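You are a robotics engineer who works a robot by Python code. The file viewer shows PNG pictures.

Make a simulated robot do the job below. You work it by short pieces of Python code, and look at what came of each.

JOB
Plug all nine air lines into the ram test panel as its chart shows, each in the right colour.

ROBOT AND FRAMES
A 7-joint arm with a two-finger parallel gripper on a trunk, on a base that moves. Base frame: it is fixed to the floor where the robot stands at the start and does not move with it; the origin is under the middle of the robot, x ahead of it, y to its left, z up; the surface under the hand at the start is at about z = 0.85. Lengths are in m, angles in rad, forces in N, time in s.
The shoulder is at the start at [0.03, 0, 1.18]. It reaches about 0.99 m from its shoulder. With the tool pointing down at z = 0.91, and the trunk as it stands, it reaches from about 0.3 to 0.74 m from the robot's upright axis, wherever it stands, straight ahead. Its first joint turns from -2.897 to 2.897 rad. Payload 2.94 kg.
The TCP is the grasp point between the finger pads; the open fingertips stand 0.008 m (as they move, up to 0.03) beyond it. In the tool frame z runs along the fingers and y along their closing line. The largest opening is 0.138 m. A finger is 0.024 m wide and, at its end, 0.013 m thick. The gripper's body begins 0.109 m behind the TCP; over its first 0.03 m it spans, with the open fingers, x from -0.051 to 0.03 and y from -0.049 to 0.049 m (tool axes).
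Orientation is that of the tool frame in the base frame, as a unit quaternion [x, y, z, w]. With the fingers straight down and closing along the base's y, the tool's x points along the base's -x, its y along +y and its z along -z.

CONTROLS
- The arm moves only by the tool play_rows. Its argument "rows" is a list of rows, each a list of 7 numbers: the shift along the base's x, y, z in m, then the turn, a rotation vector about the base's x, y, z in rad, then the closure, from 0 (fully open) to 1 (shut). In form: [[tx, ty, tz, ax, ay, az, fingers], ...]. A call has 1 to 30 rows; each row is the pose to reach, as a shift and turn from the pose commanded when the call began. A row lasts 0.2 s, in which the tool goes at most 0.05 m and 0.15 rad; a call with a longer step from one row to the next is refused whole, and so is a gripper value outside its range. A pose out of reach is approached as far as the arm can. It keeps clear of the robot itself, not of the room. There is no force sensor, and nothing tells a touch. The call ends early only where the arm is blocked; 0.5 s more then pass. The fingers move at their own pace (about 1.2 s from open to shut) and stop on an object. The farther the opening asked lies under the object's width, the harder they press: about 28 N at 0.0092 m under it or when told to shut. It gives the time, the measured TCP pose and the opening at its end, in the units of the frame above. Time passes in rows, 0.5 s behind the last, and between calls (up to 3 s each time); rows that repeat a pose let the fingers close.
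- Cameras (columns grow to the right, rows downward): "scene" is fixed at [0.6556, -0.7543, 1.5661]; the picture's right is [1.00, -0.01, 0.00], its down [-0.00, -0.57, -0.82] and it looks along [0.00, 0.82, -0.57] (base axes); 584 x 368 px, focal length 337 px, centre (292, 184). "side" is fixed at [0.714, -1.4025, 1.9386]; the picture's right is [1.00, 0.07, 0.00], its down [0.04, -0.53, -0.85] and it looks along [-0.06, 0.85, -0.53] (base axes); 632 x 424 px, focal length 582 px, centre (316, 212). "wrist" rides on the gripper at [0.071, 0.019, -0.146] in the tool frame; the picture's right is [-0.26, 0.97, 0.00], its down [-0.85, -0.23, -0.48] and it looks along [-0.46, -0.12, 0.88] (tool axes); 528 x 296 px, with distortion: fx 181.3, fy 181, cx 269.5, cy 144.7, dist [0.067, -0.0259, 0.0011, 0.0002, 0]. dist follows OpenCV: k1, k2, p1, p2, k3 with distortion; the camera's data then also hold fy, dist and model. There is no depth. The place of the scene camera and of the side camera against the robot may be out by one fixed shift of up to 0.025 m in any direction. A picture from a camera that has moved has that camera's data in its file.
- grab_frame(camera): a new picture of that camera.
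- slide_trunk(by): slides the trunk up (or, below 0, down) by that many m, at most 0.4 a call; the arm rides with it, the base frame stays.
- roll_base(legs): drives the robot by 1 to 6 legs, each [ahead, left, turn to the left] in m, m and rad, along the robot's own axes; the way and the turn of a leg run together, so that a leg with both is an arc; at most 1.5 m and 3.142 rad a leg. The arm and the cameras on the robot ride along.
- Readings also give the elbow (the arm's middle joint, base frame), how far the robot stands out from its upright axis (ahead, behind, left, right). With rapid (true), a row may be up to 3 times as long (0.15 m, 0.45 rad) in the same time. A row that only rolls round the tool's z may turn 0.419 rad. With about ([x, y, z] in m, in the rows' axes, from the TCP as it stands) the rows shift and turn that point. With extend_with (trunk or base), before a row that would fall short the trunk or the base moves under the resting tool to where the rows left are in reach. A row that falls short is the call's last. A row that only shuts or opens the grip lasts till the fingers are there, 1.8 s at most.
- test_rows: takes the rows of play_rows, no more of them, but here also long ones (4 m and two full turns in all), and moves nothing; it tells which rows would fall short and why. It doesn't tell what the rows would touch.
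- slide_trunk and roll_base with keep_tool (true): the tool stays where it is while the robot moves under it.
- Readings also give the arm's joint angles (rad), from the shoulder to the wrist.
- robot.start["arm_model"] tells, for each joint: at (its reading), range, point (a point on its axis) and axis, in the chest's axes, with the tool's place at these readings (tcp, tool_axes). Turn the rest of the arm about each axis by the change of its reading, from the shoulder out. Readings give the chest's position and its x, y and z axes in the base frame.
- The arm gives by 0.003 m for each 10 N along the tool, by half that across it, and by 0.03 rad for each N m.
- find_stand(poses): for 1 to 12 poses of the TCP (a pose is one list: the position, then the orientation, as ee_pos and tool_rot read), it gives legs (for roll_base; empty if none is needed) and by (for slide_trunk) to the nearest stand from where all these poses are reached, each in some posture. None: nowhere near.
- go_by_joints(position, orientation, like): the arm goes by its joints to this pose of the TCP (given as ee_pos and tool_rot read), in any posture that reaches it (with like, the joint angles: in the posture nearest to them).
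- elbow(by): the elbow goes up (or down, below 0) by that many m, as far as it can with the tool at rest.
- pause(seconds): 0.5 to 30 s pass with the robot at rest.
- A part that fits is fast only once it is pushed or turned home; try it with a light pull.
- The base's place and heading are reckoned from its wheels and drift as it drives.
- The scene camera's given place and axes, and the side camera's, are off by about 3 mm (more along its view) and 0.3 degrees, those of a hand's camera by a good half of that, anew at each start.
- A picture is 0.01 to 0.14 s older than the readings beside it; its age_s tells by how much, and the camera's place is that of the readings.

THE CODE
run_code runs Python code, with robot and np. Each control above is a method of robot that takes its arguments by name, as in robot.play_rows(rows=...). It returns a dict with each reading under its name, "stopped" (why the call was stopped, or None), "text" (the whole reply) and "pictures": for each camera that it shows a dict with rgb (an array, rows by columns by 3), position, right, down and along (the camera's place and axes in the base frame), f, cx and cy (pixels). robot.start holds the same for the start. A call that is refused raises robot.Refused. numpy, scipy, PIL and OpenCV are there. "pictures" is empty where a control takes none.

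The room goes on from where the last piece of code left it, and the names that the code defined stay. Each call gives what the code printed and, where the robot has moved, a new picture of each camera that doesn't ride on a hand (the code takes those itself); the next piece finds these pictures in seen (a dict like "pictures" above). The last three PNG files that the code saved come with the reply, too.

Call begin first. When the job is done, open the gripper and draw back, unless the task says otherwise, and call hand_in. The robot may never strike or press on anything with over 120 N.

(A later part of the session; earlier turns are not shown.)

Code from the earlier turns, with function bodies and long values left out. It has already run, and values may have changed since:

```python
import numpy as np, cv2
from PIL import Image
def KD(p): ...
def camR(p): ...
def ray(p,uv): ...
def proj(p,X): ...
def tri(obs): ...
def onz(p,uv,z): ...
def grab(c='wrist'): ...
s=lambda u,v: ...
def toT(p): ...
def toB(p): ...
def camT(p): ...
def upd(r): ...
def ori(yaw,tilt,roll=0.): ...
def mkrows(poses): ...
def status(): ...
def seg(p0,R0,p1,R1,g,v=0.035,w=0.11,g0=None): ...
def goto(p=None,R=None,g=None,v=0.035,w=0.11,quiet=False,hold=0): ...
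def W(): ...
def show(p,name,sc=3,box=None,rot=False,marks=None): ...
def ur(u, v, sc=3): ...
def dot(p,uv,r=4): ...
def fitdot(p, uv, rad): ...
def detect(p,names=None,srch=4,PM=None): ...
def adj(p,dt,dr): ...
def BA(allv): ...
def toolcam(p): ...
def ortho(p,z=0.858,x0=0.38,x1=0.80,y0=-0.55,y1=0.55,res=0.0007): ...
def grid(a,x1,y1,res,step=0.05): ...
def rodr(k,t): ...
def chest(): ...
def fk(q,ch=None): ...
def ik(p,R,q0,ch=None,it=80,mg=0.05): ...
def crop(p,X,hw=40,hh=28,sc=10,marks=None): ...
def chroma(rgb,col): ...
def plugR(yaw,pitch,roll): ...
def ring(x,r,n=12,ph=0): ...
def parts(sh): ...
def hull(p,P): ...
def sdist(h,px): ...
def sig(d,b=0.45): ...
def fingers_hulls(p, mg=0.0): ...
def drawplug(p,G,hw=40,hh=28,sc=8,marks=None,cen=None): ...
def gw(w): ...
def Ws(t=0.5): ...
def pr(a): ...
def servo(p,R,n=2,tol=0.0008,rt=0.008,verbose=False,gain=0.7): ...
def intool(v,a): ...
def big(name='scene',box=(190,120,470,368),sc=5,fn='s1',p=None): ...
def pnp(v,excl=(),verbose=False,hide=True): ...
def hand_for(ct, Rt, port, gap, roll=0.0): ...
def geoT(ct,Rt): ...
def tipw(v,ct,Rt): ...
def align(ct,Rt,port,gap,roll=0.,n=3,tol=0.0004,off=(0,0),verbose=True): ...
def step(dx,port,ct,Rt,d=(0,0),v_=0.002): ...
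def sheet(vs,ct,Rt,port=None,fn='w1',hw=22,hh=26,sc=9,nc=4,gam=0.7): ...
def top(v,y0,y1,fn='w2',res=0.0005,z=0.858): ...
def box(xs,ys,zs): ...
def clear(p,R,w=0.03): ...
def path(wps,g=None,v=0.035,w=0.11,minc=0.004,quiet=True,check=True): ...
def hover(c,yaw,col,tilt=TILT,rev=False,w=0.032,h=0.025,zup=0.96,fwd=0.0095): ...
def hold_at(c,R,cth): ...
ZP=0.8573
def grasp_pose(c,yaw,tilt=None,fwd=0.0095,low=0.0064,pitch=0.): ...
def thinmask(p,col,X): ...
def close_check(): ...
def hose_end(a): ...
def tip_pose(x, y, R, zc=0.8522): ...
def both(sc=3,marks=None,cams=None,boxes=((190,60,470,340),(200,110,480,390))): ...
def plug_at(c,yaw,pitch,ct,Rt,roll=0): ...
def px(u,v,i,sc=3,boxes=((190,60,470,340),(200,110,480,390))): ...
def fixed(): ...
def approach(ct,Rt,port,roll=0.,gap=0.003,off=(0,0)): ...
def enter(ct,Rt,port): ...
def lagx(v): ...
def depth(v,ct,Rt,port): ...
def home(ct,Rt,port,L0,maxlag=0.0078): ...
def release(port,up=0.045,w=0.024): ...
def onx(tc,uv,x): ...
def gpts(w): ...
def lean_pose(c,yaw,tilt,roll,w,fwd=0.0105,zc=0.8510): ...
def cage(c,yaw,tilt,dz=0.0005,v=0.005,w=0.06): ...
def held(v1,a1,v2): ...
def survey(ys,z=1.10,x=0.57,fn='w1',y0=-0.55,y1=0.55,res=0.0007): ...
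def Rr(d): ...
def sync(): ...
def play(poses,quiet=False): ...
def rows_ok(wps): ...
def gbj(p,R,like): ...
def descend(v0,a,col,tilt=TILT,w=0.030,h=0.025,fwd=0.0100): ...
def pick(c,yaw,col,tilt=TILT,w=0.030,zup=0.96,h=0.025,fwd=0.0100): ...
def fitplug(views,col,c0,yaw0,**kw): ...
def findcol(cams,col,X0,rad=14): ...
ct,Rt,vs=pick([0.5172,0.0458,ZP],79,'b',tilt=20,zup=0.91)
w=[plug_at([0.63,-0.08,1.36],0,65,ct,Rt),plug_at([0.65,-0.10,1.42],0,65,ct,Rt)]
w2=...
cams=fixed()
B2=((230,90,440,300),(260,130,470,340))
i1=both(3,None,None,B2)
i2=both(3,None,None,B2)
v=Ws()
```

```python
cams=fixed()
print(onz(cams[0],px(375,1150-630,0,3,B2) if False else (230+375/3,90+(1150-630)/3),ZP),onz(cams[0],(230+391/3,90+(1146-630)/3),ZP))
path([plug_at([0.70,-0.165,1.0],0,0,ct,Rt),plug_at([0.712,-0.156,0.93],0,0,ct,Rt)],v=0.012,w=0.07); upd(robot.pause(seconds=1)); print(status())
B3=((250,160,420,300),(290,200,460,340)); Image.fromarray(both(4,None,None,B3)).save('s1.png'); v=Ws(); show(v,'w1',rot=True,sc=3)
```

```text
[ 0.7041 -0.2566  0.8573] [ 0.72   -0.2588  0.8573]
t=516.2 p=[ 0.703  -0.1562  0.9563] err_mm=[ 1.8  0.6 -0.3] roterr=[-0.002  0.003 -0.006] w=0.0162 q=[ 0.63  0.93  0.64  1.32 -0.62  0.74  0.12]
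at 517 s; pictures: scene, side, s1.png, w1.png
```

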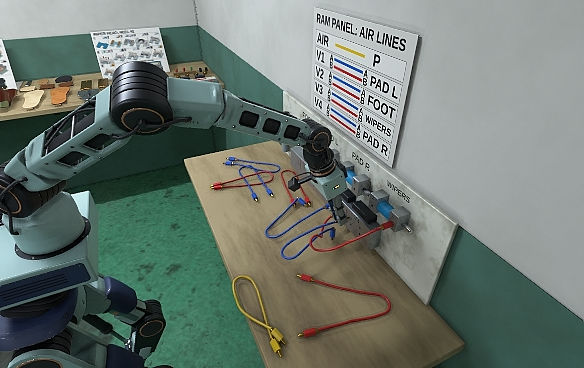

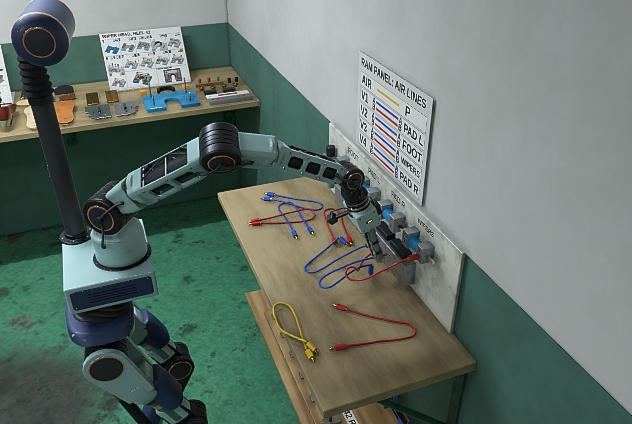

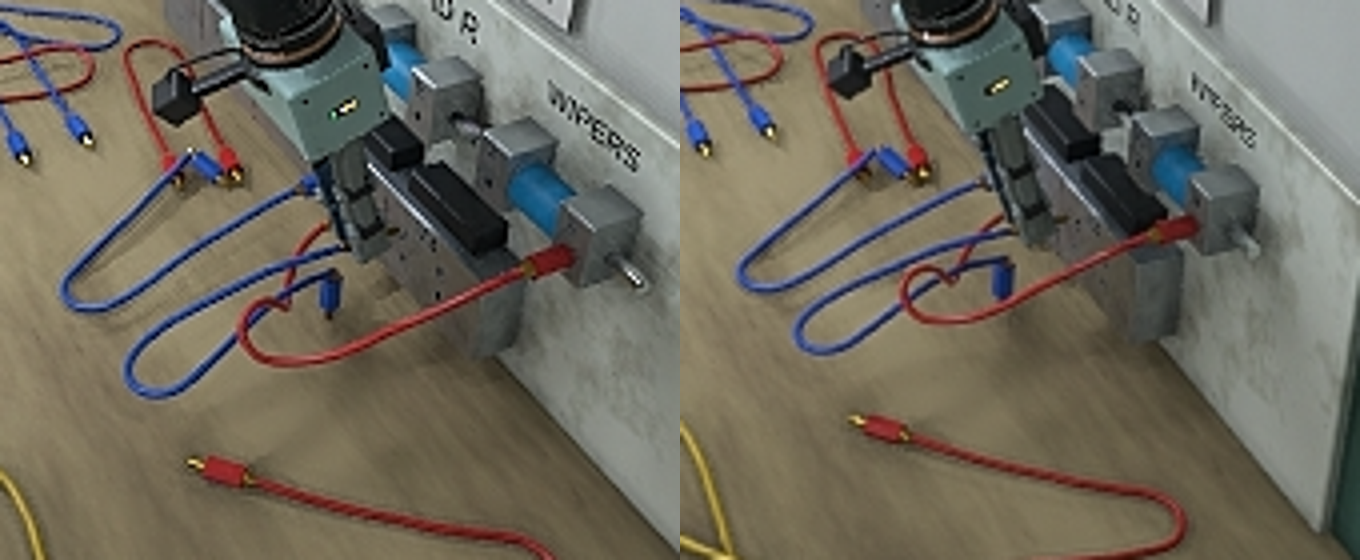

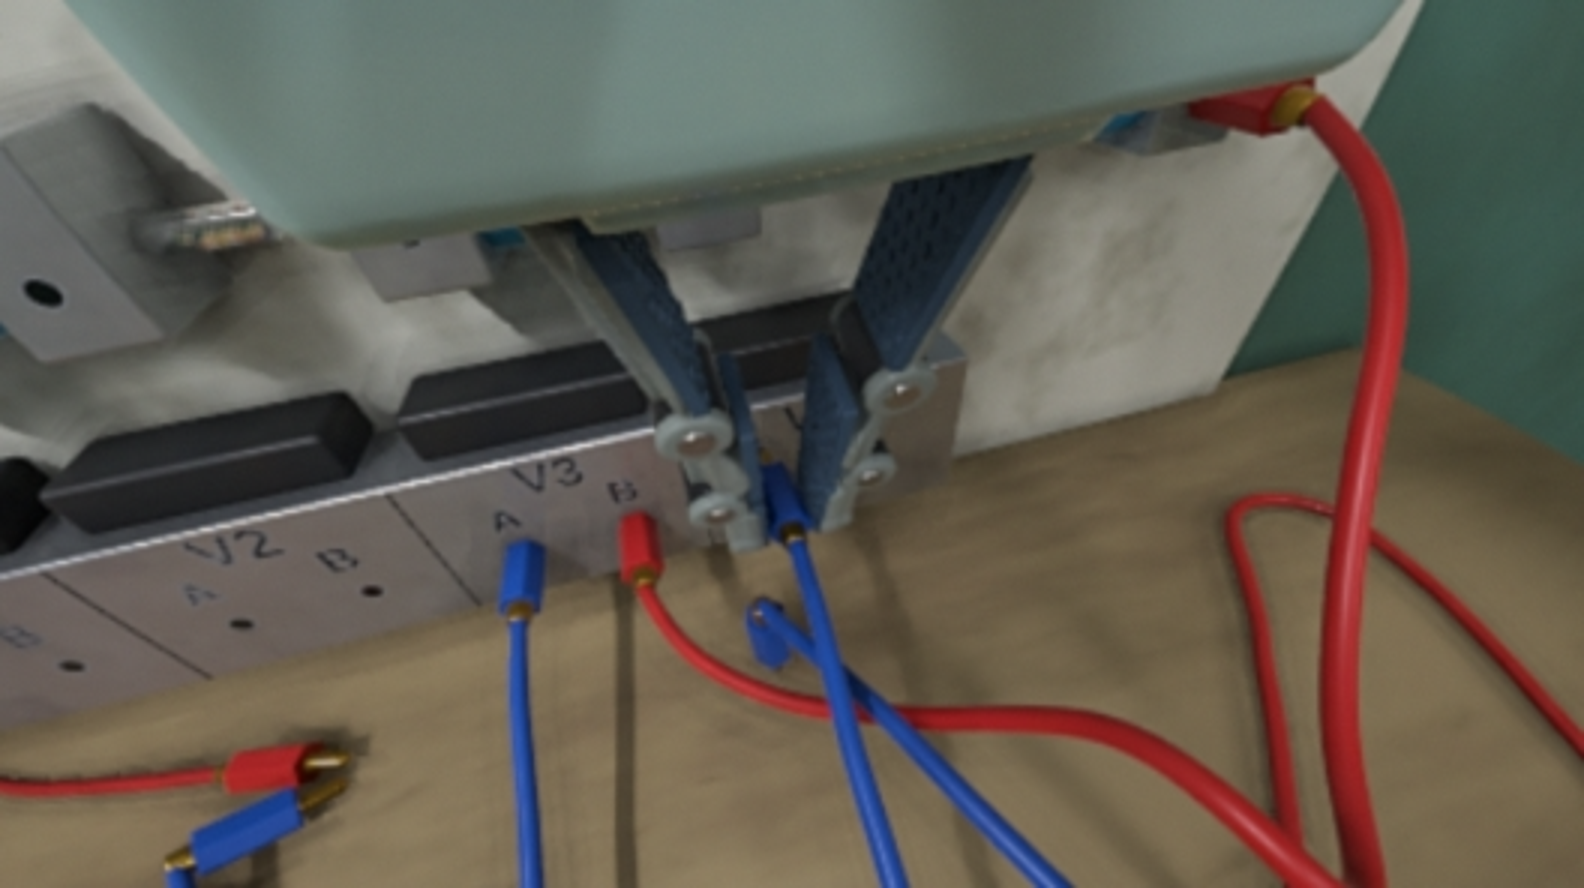

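```python
w=[plug_at([0.70,-0.165,1.0],0,0,ct,Rt),plug_at([0.70,-0.18,1.13],0,20,ct,Rt),plug_at([0.715,-0.19,1.22],0,50,ct,Rt),plug_at([0.745,-0.19,1.31],0,65,ct,Rt),plug_at([0.745,-0.19,1.47],0,65,ct,Rt)]
w2=[plug_at([0.745,-0.36,1.47],0,65,ct,Rt),plug_at([0.745,-0.36,1.29],0,65,ct,Rt),plug_at([0.745,-0.30,1.29],0,65,ct,Rt),plug_at([0.72,-0.35,1.2],20,45,ct,Rt),plug_at([0.70,-0.37,1.12],30,20,ct,Rt),plug_at([0.70,-0.37,1.065],20,0,ct,Rt),plug_at([0.70,-0.075,1.065],0,0,ct,Rt)]
print(rows_ok(w+w2)); print([clear(p,R,0.016) for p,R in w2])
path(w,v=0.015,w=0.08); upd(robot.pause(seconds=2)); print(status())
B2=((220,0,470,310),(250,50,500,360)); Image.fromarray(both(3,None,None,B2)).save('s1.png')
```

```text
would fall short: row 11 (row 11: the arm is stretched; short by 0.03 m and 0.227 rad; another posture of the arm reaches the last pose; with extend_with the robot looks for a place from which the rows are in reach)
[(0.0407, 'tip'), (0.0407, 'tip'), (0.0407, 'tip'), (0.0551, 'tip'), (0.0691, 'tip'), (0.0469, 'tip'), (0.0395, 'tip')]
t=527.6 p=[ 0.7177 -0.1921  1.4714] err_mm=[ 1.3 -1.3 -0. ] roterr=[-0.001  0.002 -0.001] w=0.0162 q=[ 1.39  0.52  1.41  1.49 -0.52  0.08  0.01]
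at 528 s; pictures: scene, side, s1.png
```

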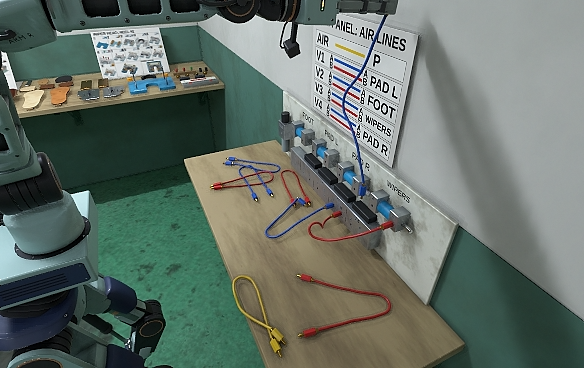

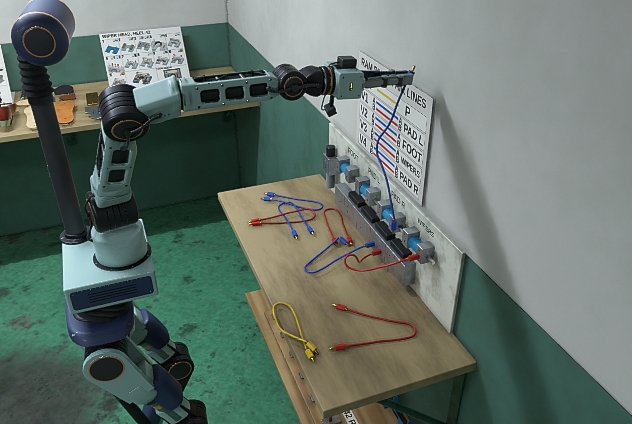

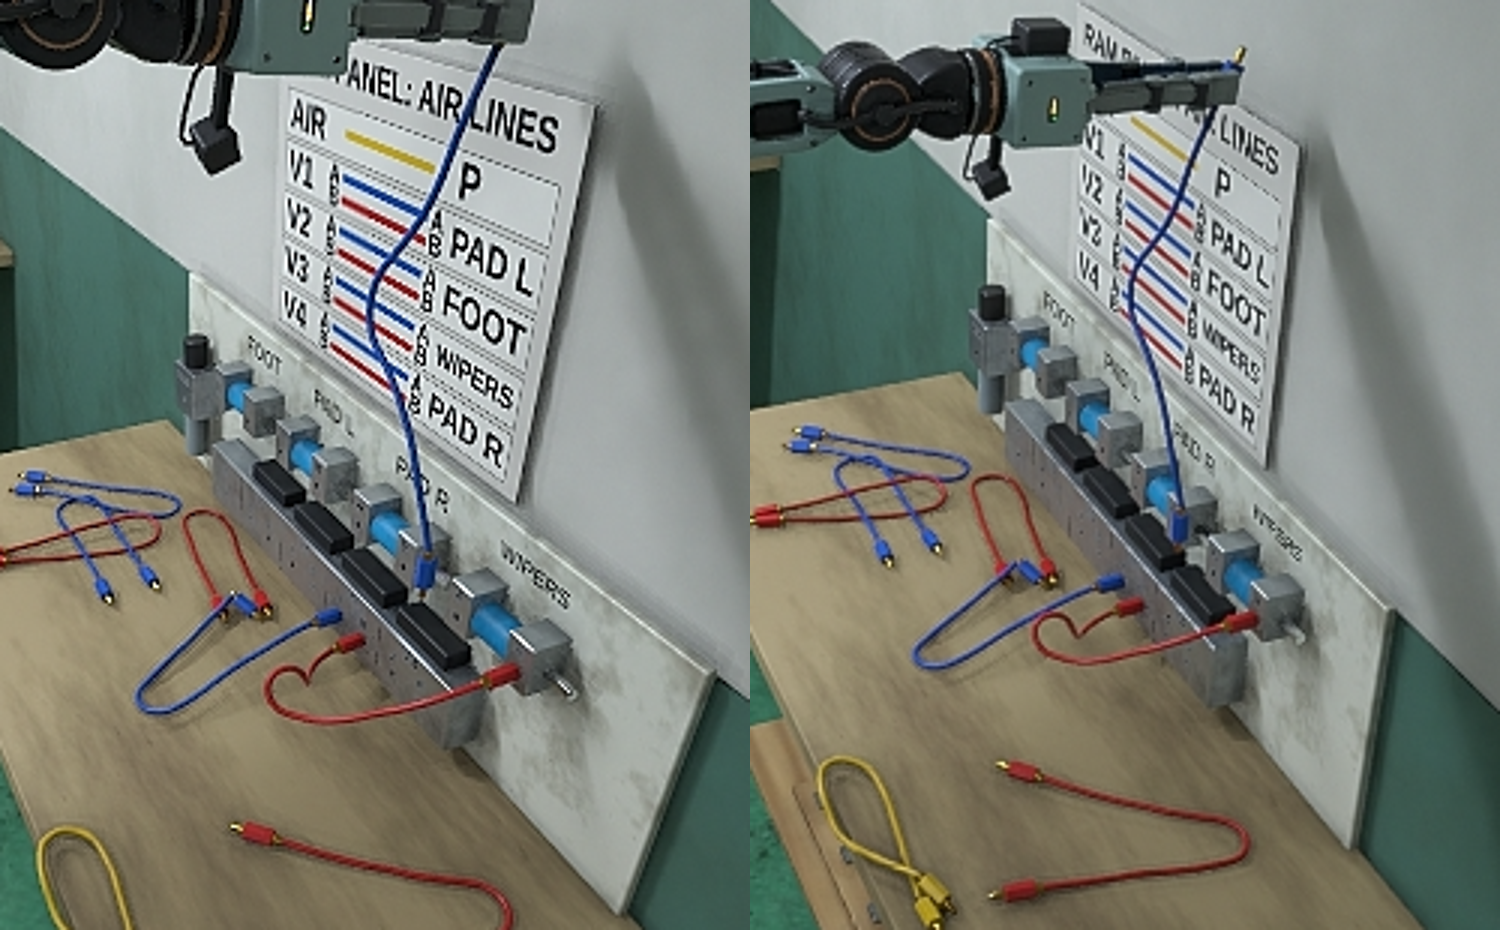

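```python
def mk2(y1,yw,x=0.70):
    return [plug_at([0.745,-0.35,1.47],0,65,ct,Rt),plug_at([0.745,-0.35,1.29],0,65,ct,Rt),plug_at([0.745,-0.30,1.29],0,65,ct,Rt),plug_at([0.72,-0.34,1.2],yw*.6,45,ct,Rt),plug_at([x,y1,1.12],yw,20,ct,Rt),plug_at([x,y1+0.01,1.068],yw*.5,8,ct,Rt),plug_at([0.70,-0.2,1.065],0,0,ct,Rt),plug_at([0.70,-0.075,1.065],0,0,ct,Rt)]
for args in [(-0.36,20),(-0.35,15,0.69),(-0.36,0)]:
    print(args,rows_ok(mk2(*args)))
```

```text
(-0.36, 20) every row is in reach
(-0.35, 15, 0.69) every row is in reach
(-0.36, 0) every row is in reach
at 528 s; pictures: scene, side
```

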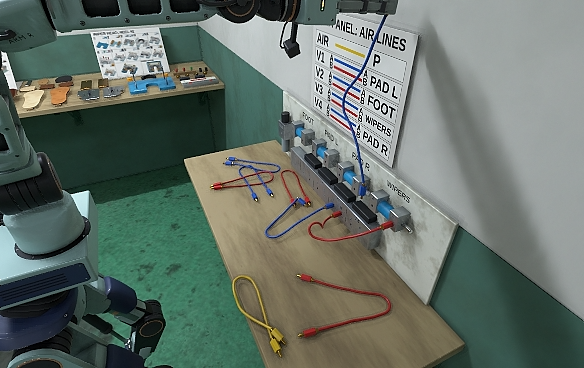

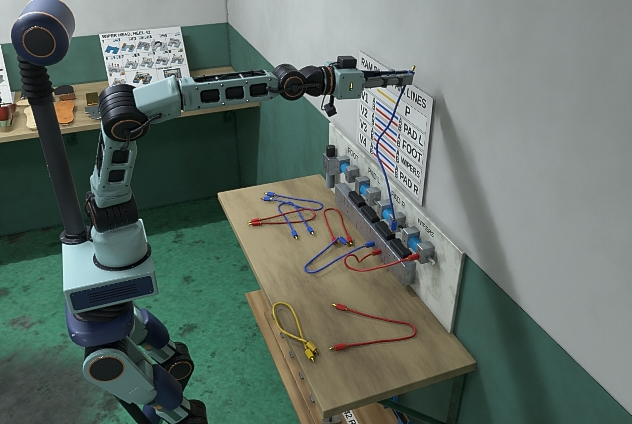

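```python
w=mk2(-0.36,20)
path(w[:1],v=0.010); upd(robot.pause(seconds=2)); path(w[1:2],v=0.015); path([plug_at([0.75,-0.30,1.29],0,68,ct,Rt)],v=0.007); upd(robot.pause(seconds=2)); print(status())
B2=((250,90,480,340),(280,130,510,380)); cams=fixed(); Image.fromarray(both(3,[[0.715,-0.335,z] for z in (0.85,0.9)],cams,B2)).save('s1.png')
```

```text
t=541.1 p=[ 0.7219 -0.3008  1.2903] err_mm=[0.5 0.  0.4] roterr=[ 0.003  0.005 -0.001] w=0.0162 q=[ 1.44  0.98  1.36  1.63 -0.58 -0.18 -0.39]
at 541 s; pictures: scene, side, s1.png
```

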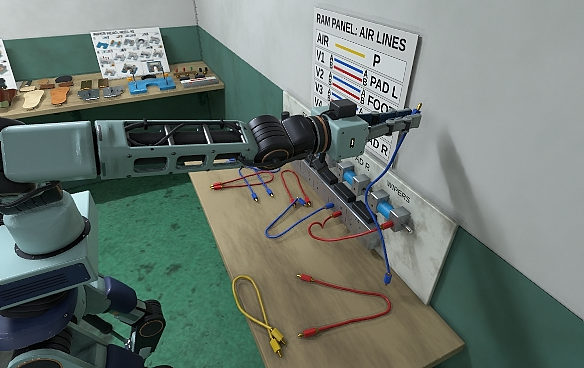

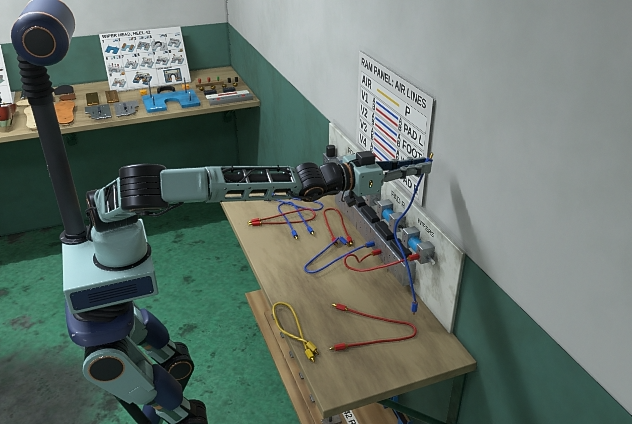

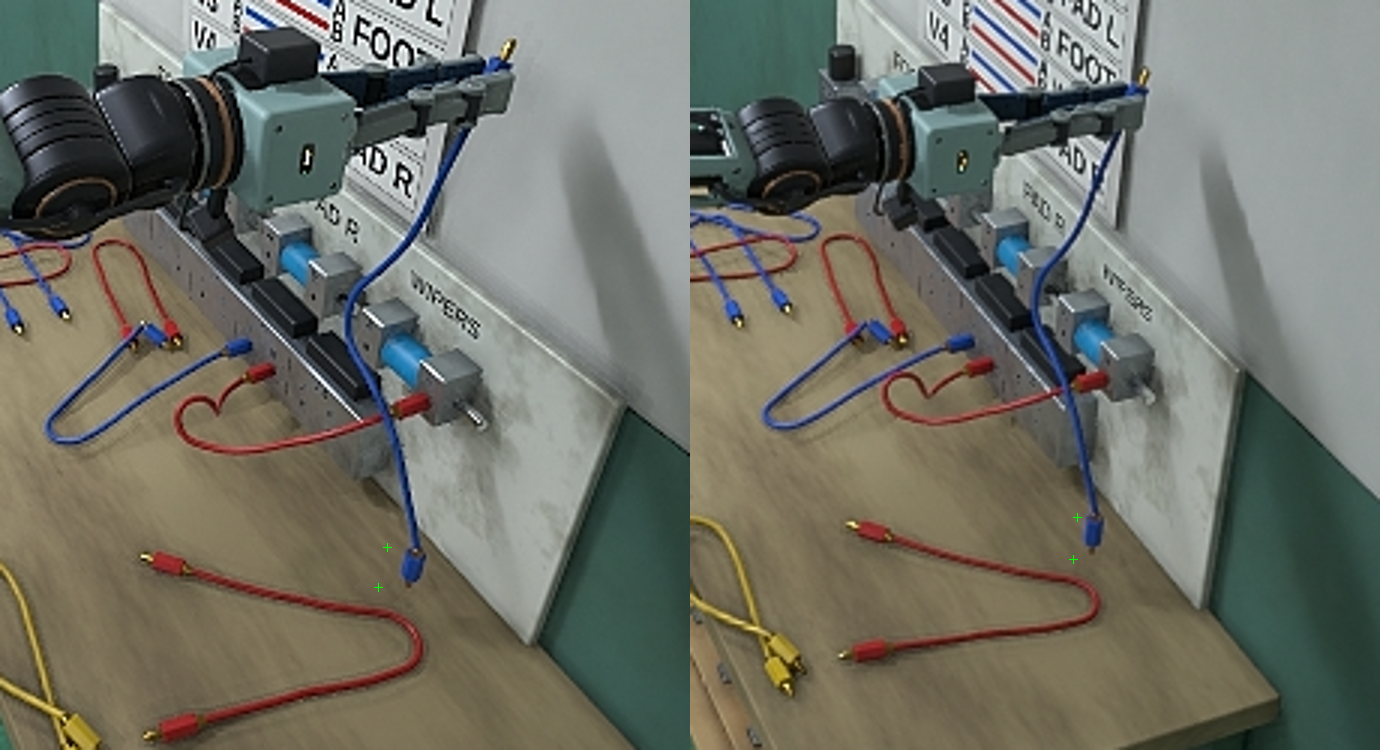

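```python
path([plug_at([0.74,-0.305,1.26],0,65,ct,Rt)]+w[3:5],v=0.012,w=0.07); upd(robot.pause(seconds=1)); i1=both(3,None,None,B2)
path(w[5:6],v=0.012,w=0.07); upd(robot.pause(seconds=1)); i2=both(3,None,None,B2); print(status())
Image.fromarray(np.vstack([i1,i2])).save('s1.png')
```

```text
t=548.7 p=[ 0.6884 -0.3533  1.0925] err_mm=[ 2.5 -0.  -0.3] roterr=[ 0.001  0.001 -0.003] w=0.0162 q=[ 1.03  1.13  1.23  0.86 -0.82  1.17 -0.44]
at 549 s; pictures: scene, side, s1.png
```

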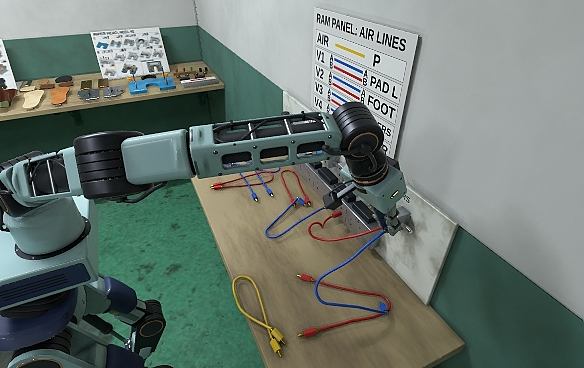

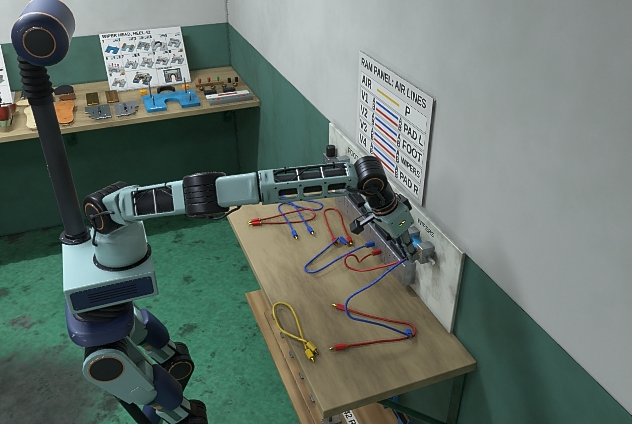

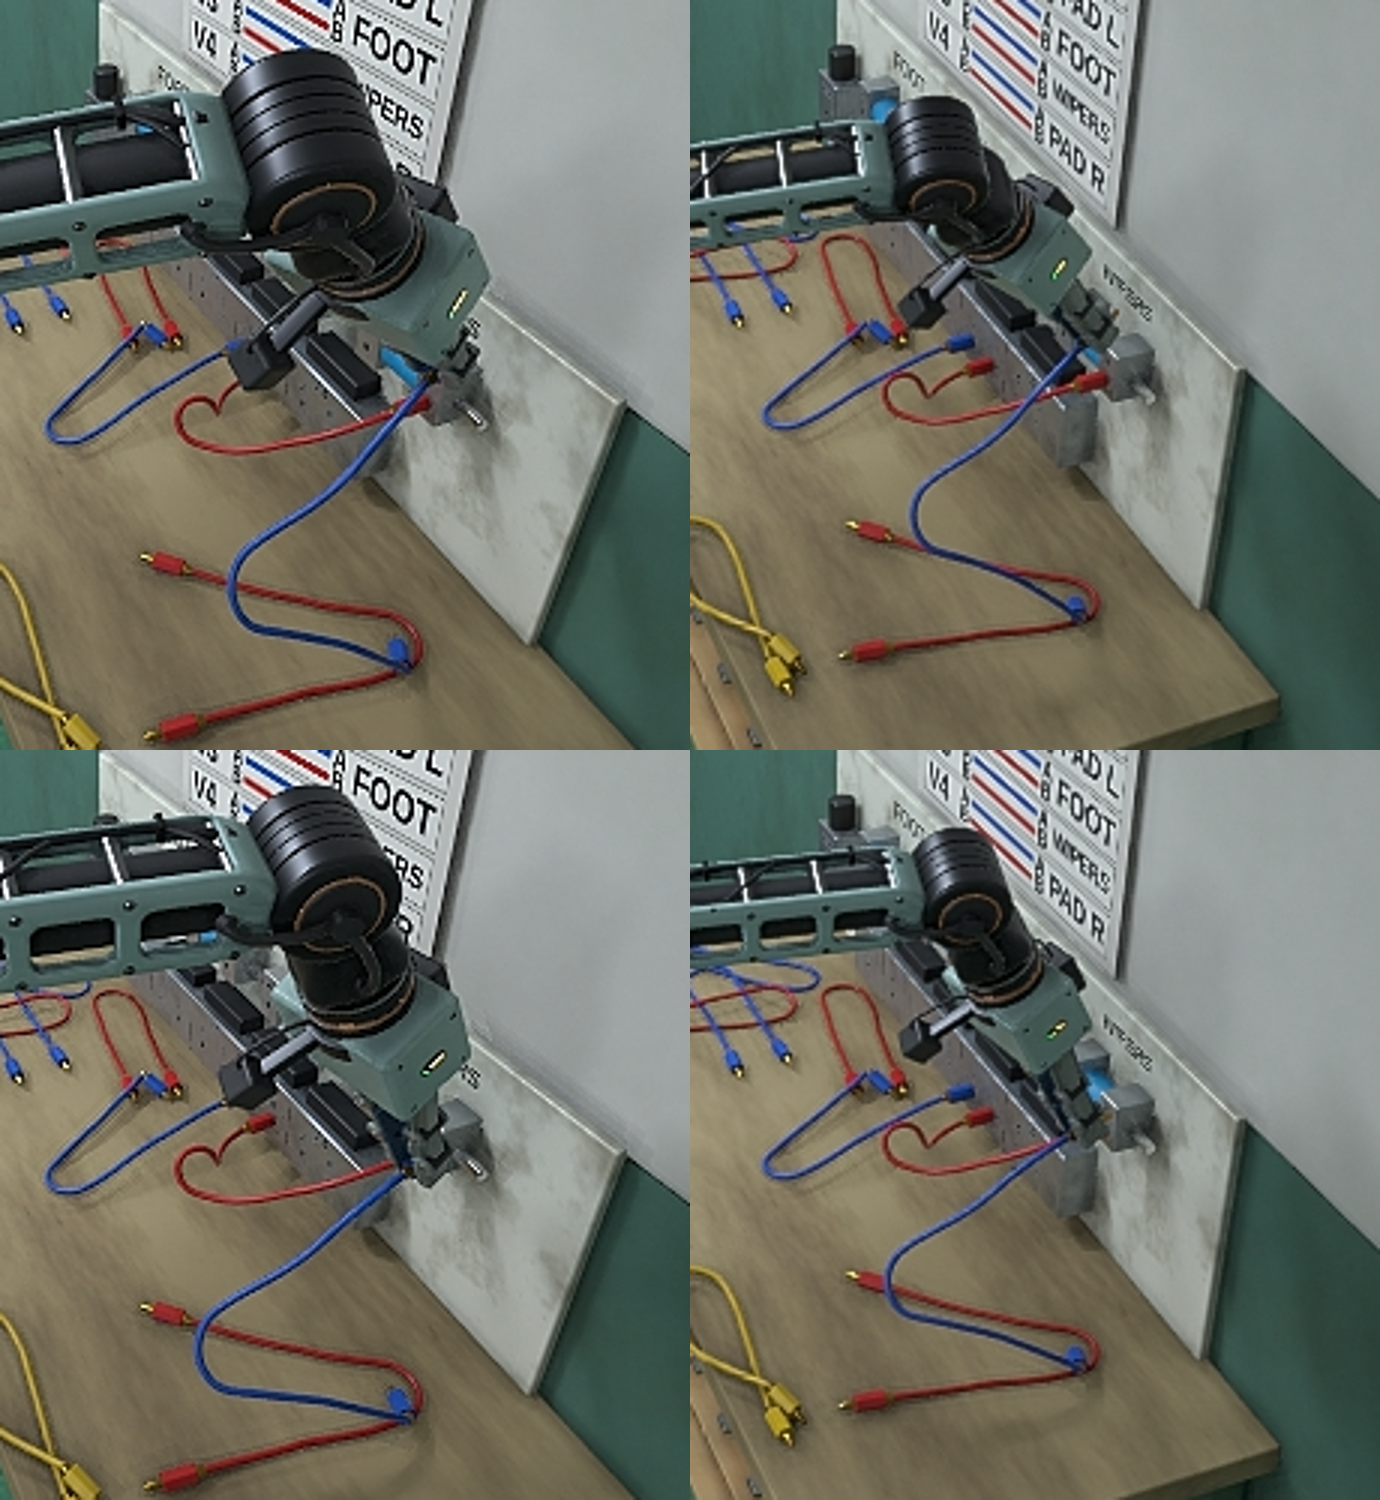

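```python
path([plug_at([0.705,-0.31,1.09],0,5,ct,Rt),plug_at([0.71,-0.23,1.09],0,5,ct,Rt)],v=0.012,w=0.07); upd(robot.pause(seconds=0.5)); i1=both(3,None,None,B2)
path([plug_at([0.71,-0.17,1.075],0,0,ct,Rt)],v=0.012,w=0.07); upd(robot.pause(seconds=0.5)); i2=both(3,None,None,B2); print(status())
Image.fromarray(np.vstack([i1,i2])).save('s1.png')
```

```text
t=554.2 p=[ 0.6992 -0.1684  1.102 ] err_mm=[-0.   2.4  0.4] roterr=[ 0.001 -0.004  0.   ] w=0.0162 q=[ 0.83  0.94  1.14  1.15 -0.88  1.16  0.17]
at 554 s; pictures: scene, side, s1.png
```

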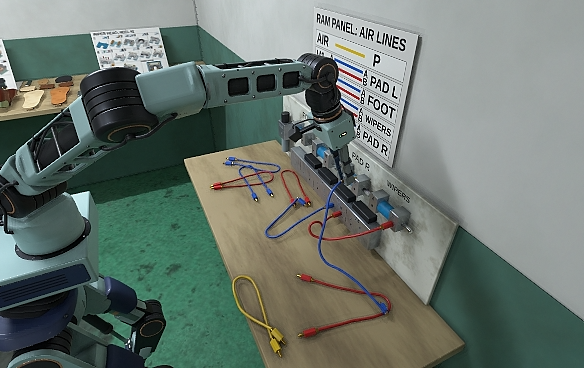

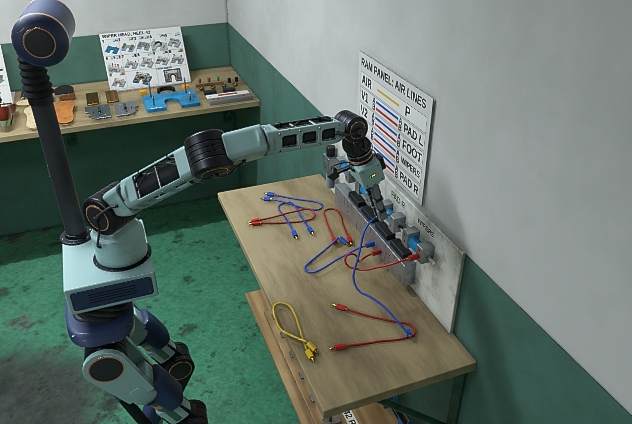

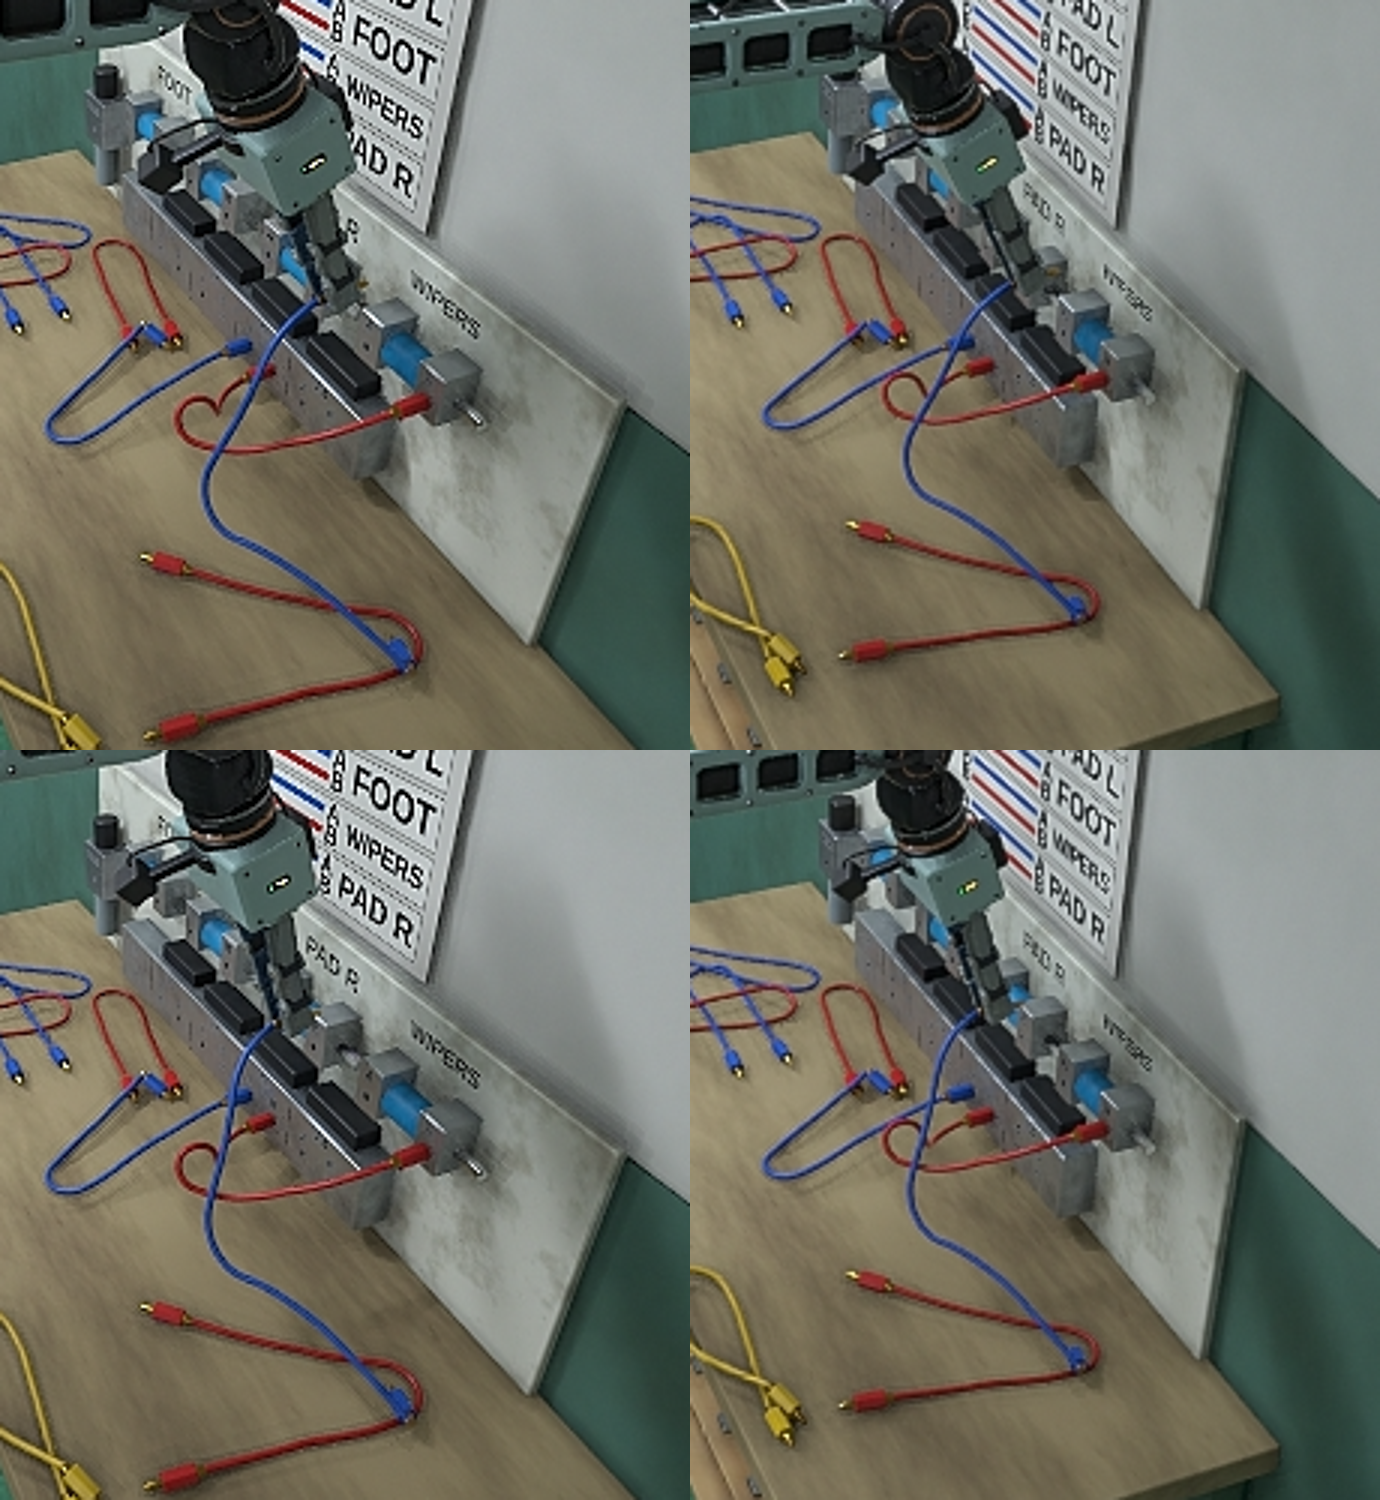

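```python
path([plug_at([0.71,-0.13,1.04],0,0,ct,Rt)],v=0.01,w=0.07); upd(robot.pause(seconds=0.5)); i1=both(3,None,None,B2)
path([plug_at([0.71,-0.075,1.0245],0,0,ct,Rt)],v=0.008,w=0.07); upd(robot.pause(seconds=0.5)); i2=both(3,None,None,B2); print(status())
Image.fromarray(np.vstack([i1,i2])).save('s1.png'); v=Ws(); show(v,'w1',rot=True,sc=3)
```

```text
t=559.1 p=[ 0.7006 -0.0766  1.0509] err_mm=[ 1.4 -0.8 -0.2] roterr=[ 0.001 -0.004  0.   ] w=0.0162 q=[ 0.72  0.92  1.07  1.33 -0.94  1.02  0.41]
at 560 s; pictures: scene, side, s1.png, w1.png
```

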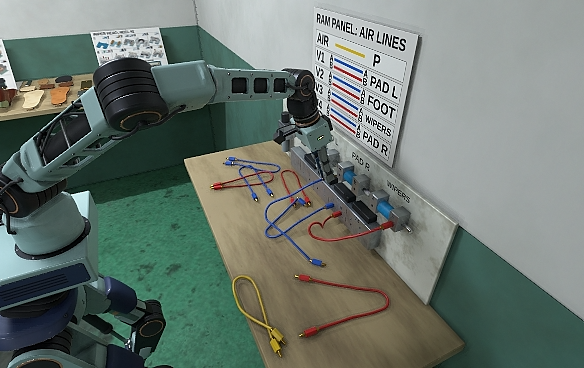

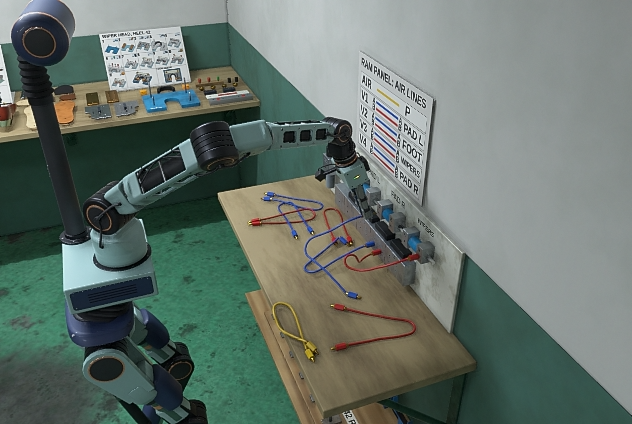

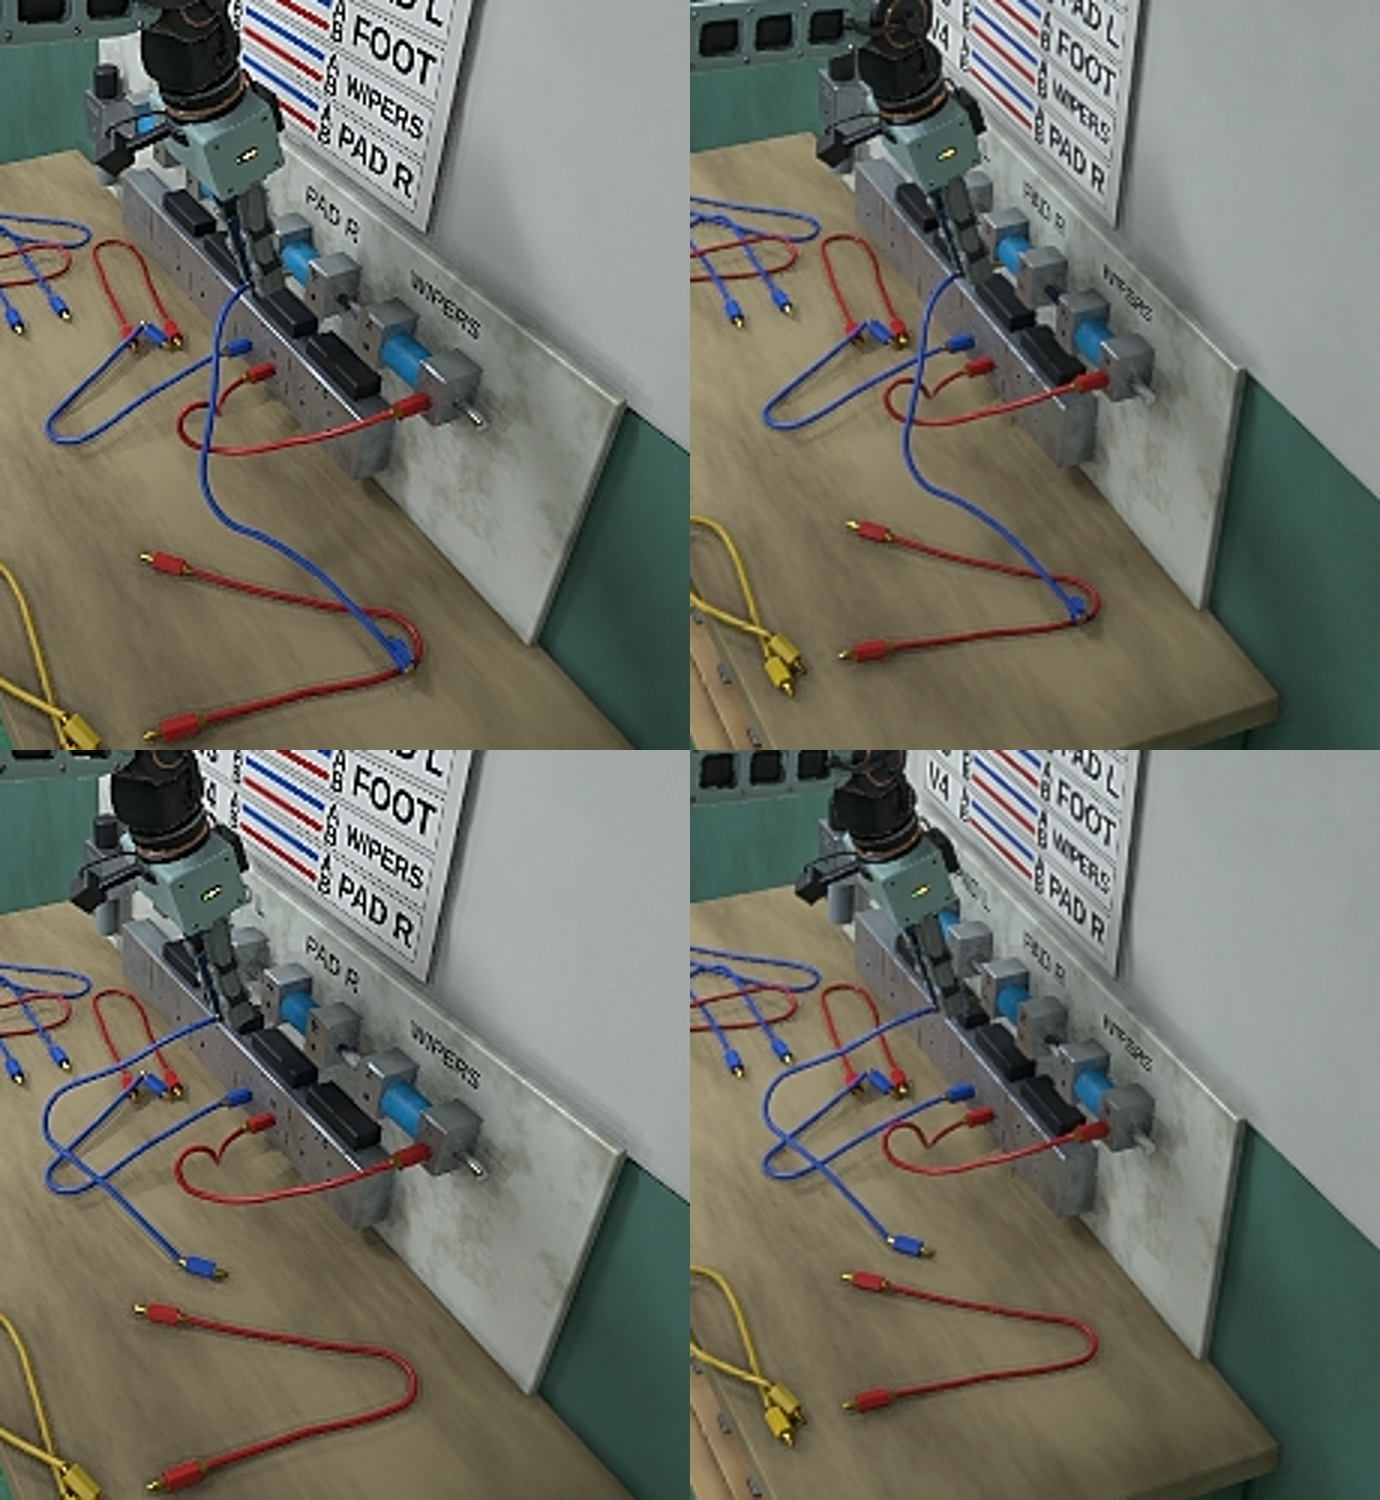

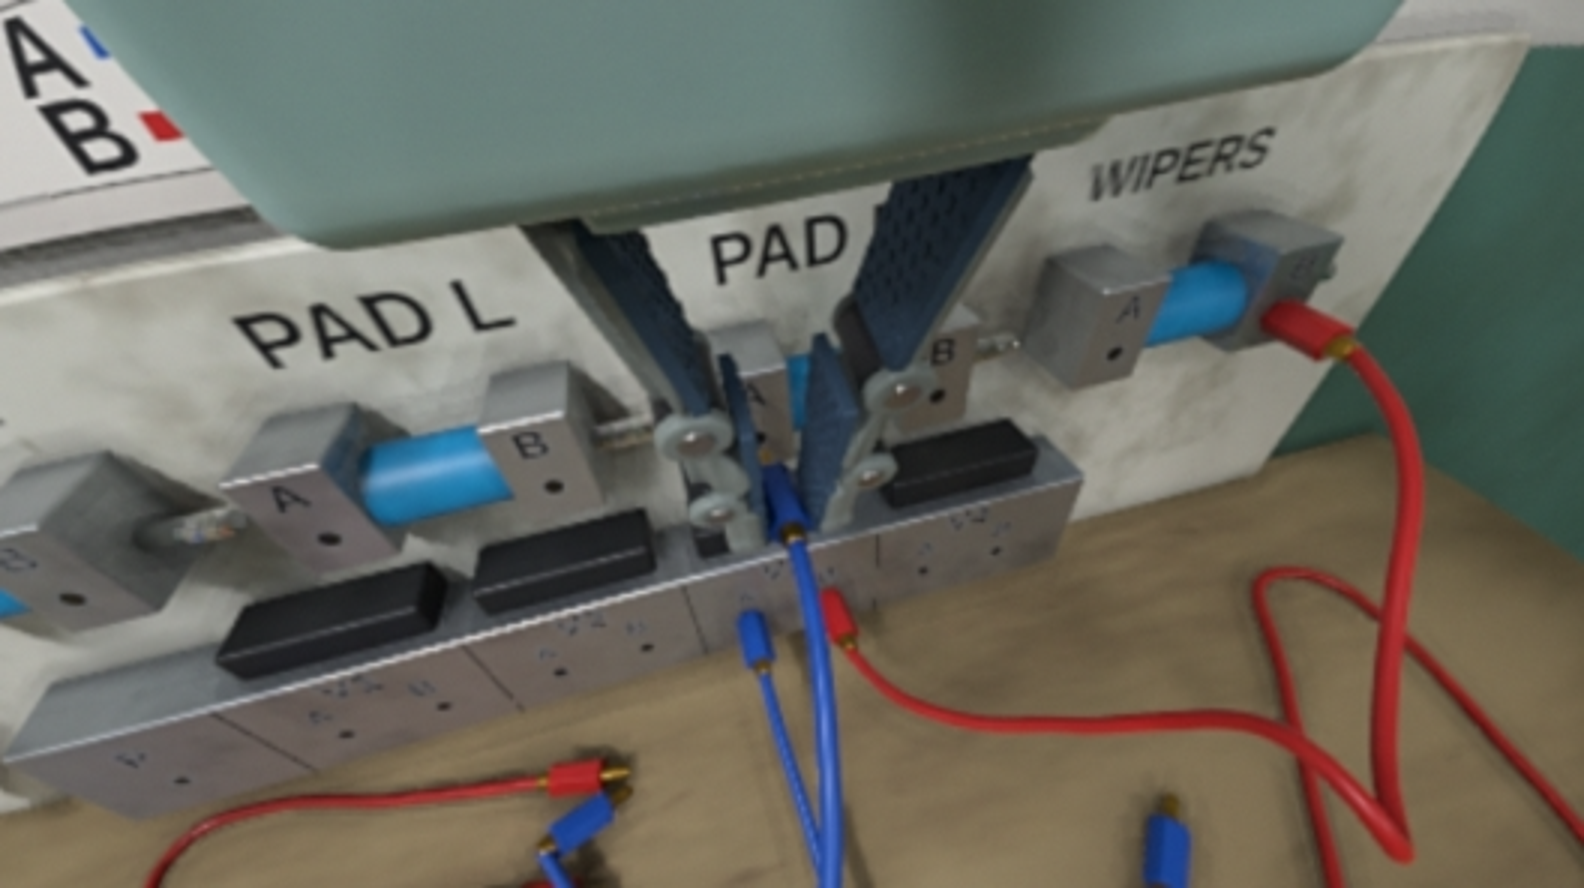

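```python
port='RA'; v=approach(ct,Rt,port); L0=lagx(v); vs=[v]+enter(ct,Rt,port); sheet(vs,ct,Rt,port)
```

```text
clear at home (0.002, 'tip')
   align 10 [0.02 0.63 0.5 ] [-0.001  0.003  0.   ]
   align 11 [-0.17 -1.01  0.06] [-0.002  0.004  0.001]
   align 10 [ 0.22 -0.07  0.1 ] [-0.002  0.003  0.001]
   step 9 tip-port [1.1 0.1 0.3] lag [1.5 0.3 0.3] rot [ 0.003 -0.002  0.001] w 0.0162
   step 8 tip-port [3.  0.1 0.2] lag [-0.1  0.3  0.4] rot [0.003 0.001 0.003] w 0.0162
at 568 s; pictures: scene, side, w1.png
```

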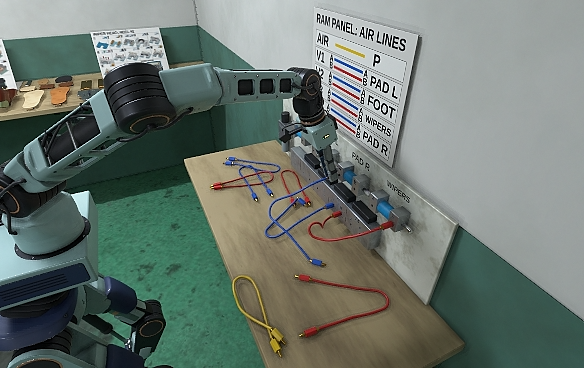

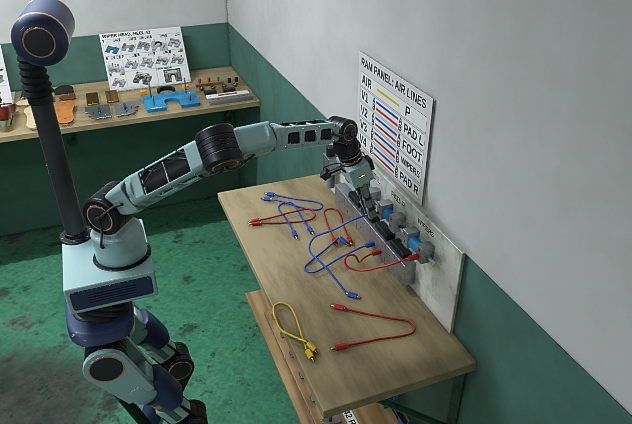

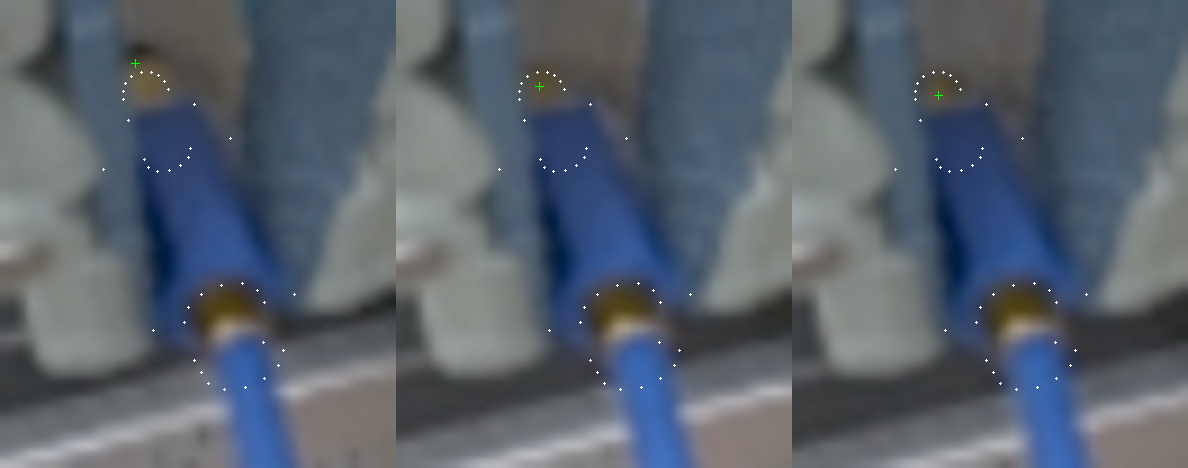

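```python
vs,d1,d2=home(ct,Rt,port,L0); sheet(vs[-4:],ct,Rt,port)
```

```text
step 10 tip-port [4.8 0.1 0.2] lag [-0.7  0.3  0.4] rot [0.003 0.001 0.002] w 0.0162
   step 10 tip-port [6.7 0.1 0.2] lag [-1.2  0.3  0.5] rot [0.003 0.004 0.002] w 0.0162
   step 9 tip-port [7.6 0.1 0.2] lag [-2.8  0.3  0.6] rot [0.003 0.006 0.002] w 0.0162
   step 10 tip-port [ 9.   0.  -0.4] lag [-3.8  0.3  0.1] rot [0.003 0.01  0.001] w 0.0162
   step 9 tip-port [12.5  0.1 -0.4] lag [-2.8  0.4  0.1] rot [0.003 0.008 0.   ] w 0.0162
   step 8 tip-port [12.8  0.1 -0.4] lag [-4.9  0.4  0.3] rot [ 0.002  0.014 -0.001] w 0.0162
   step 8 tip-port [12.9  0.1 -0.7] lag [-7.1  0.4  0.2] rot [0.003 0.019 0.001] w 0.0162
   step 10 tip-port [12.9  0.1 -0.3] lag [ 2.5  0.3 -0.2] rot [ 0.004 -0.003  0.001] w 0.0162
depth pushed 12.9, pulled 12.9, pull lag 1.4
at 578 s; pictures: scene, side, w1.png
```

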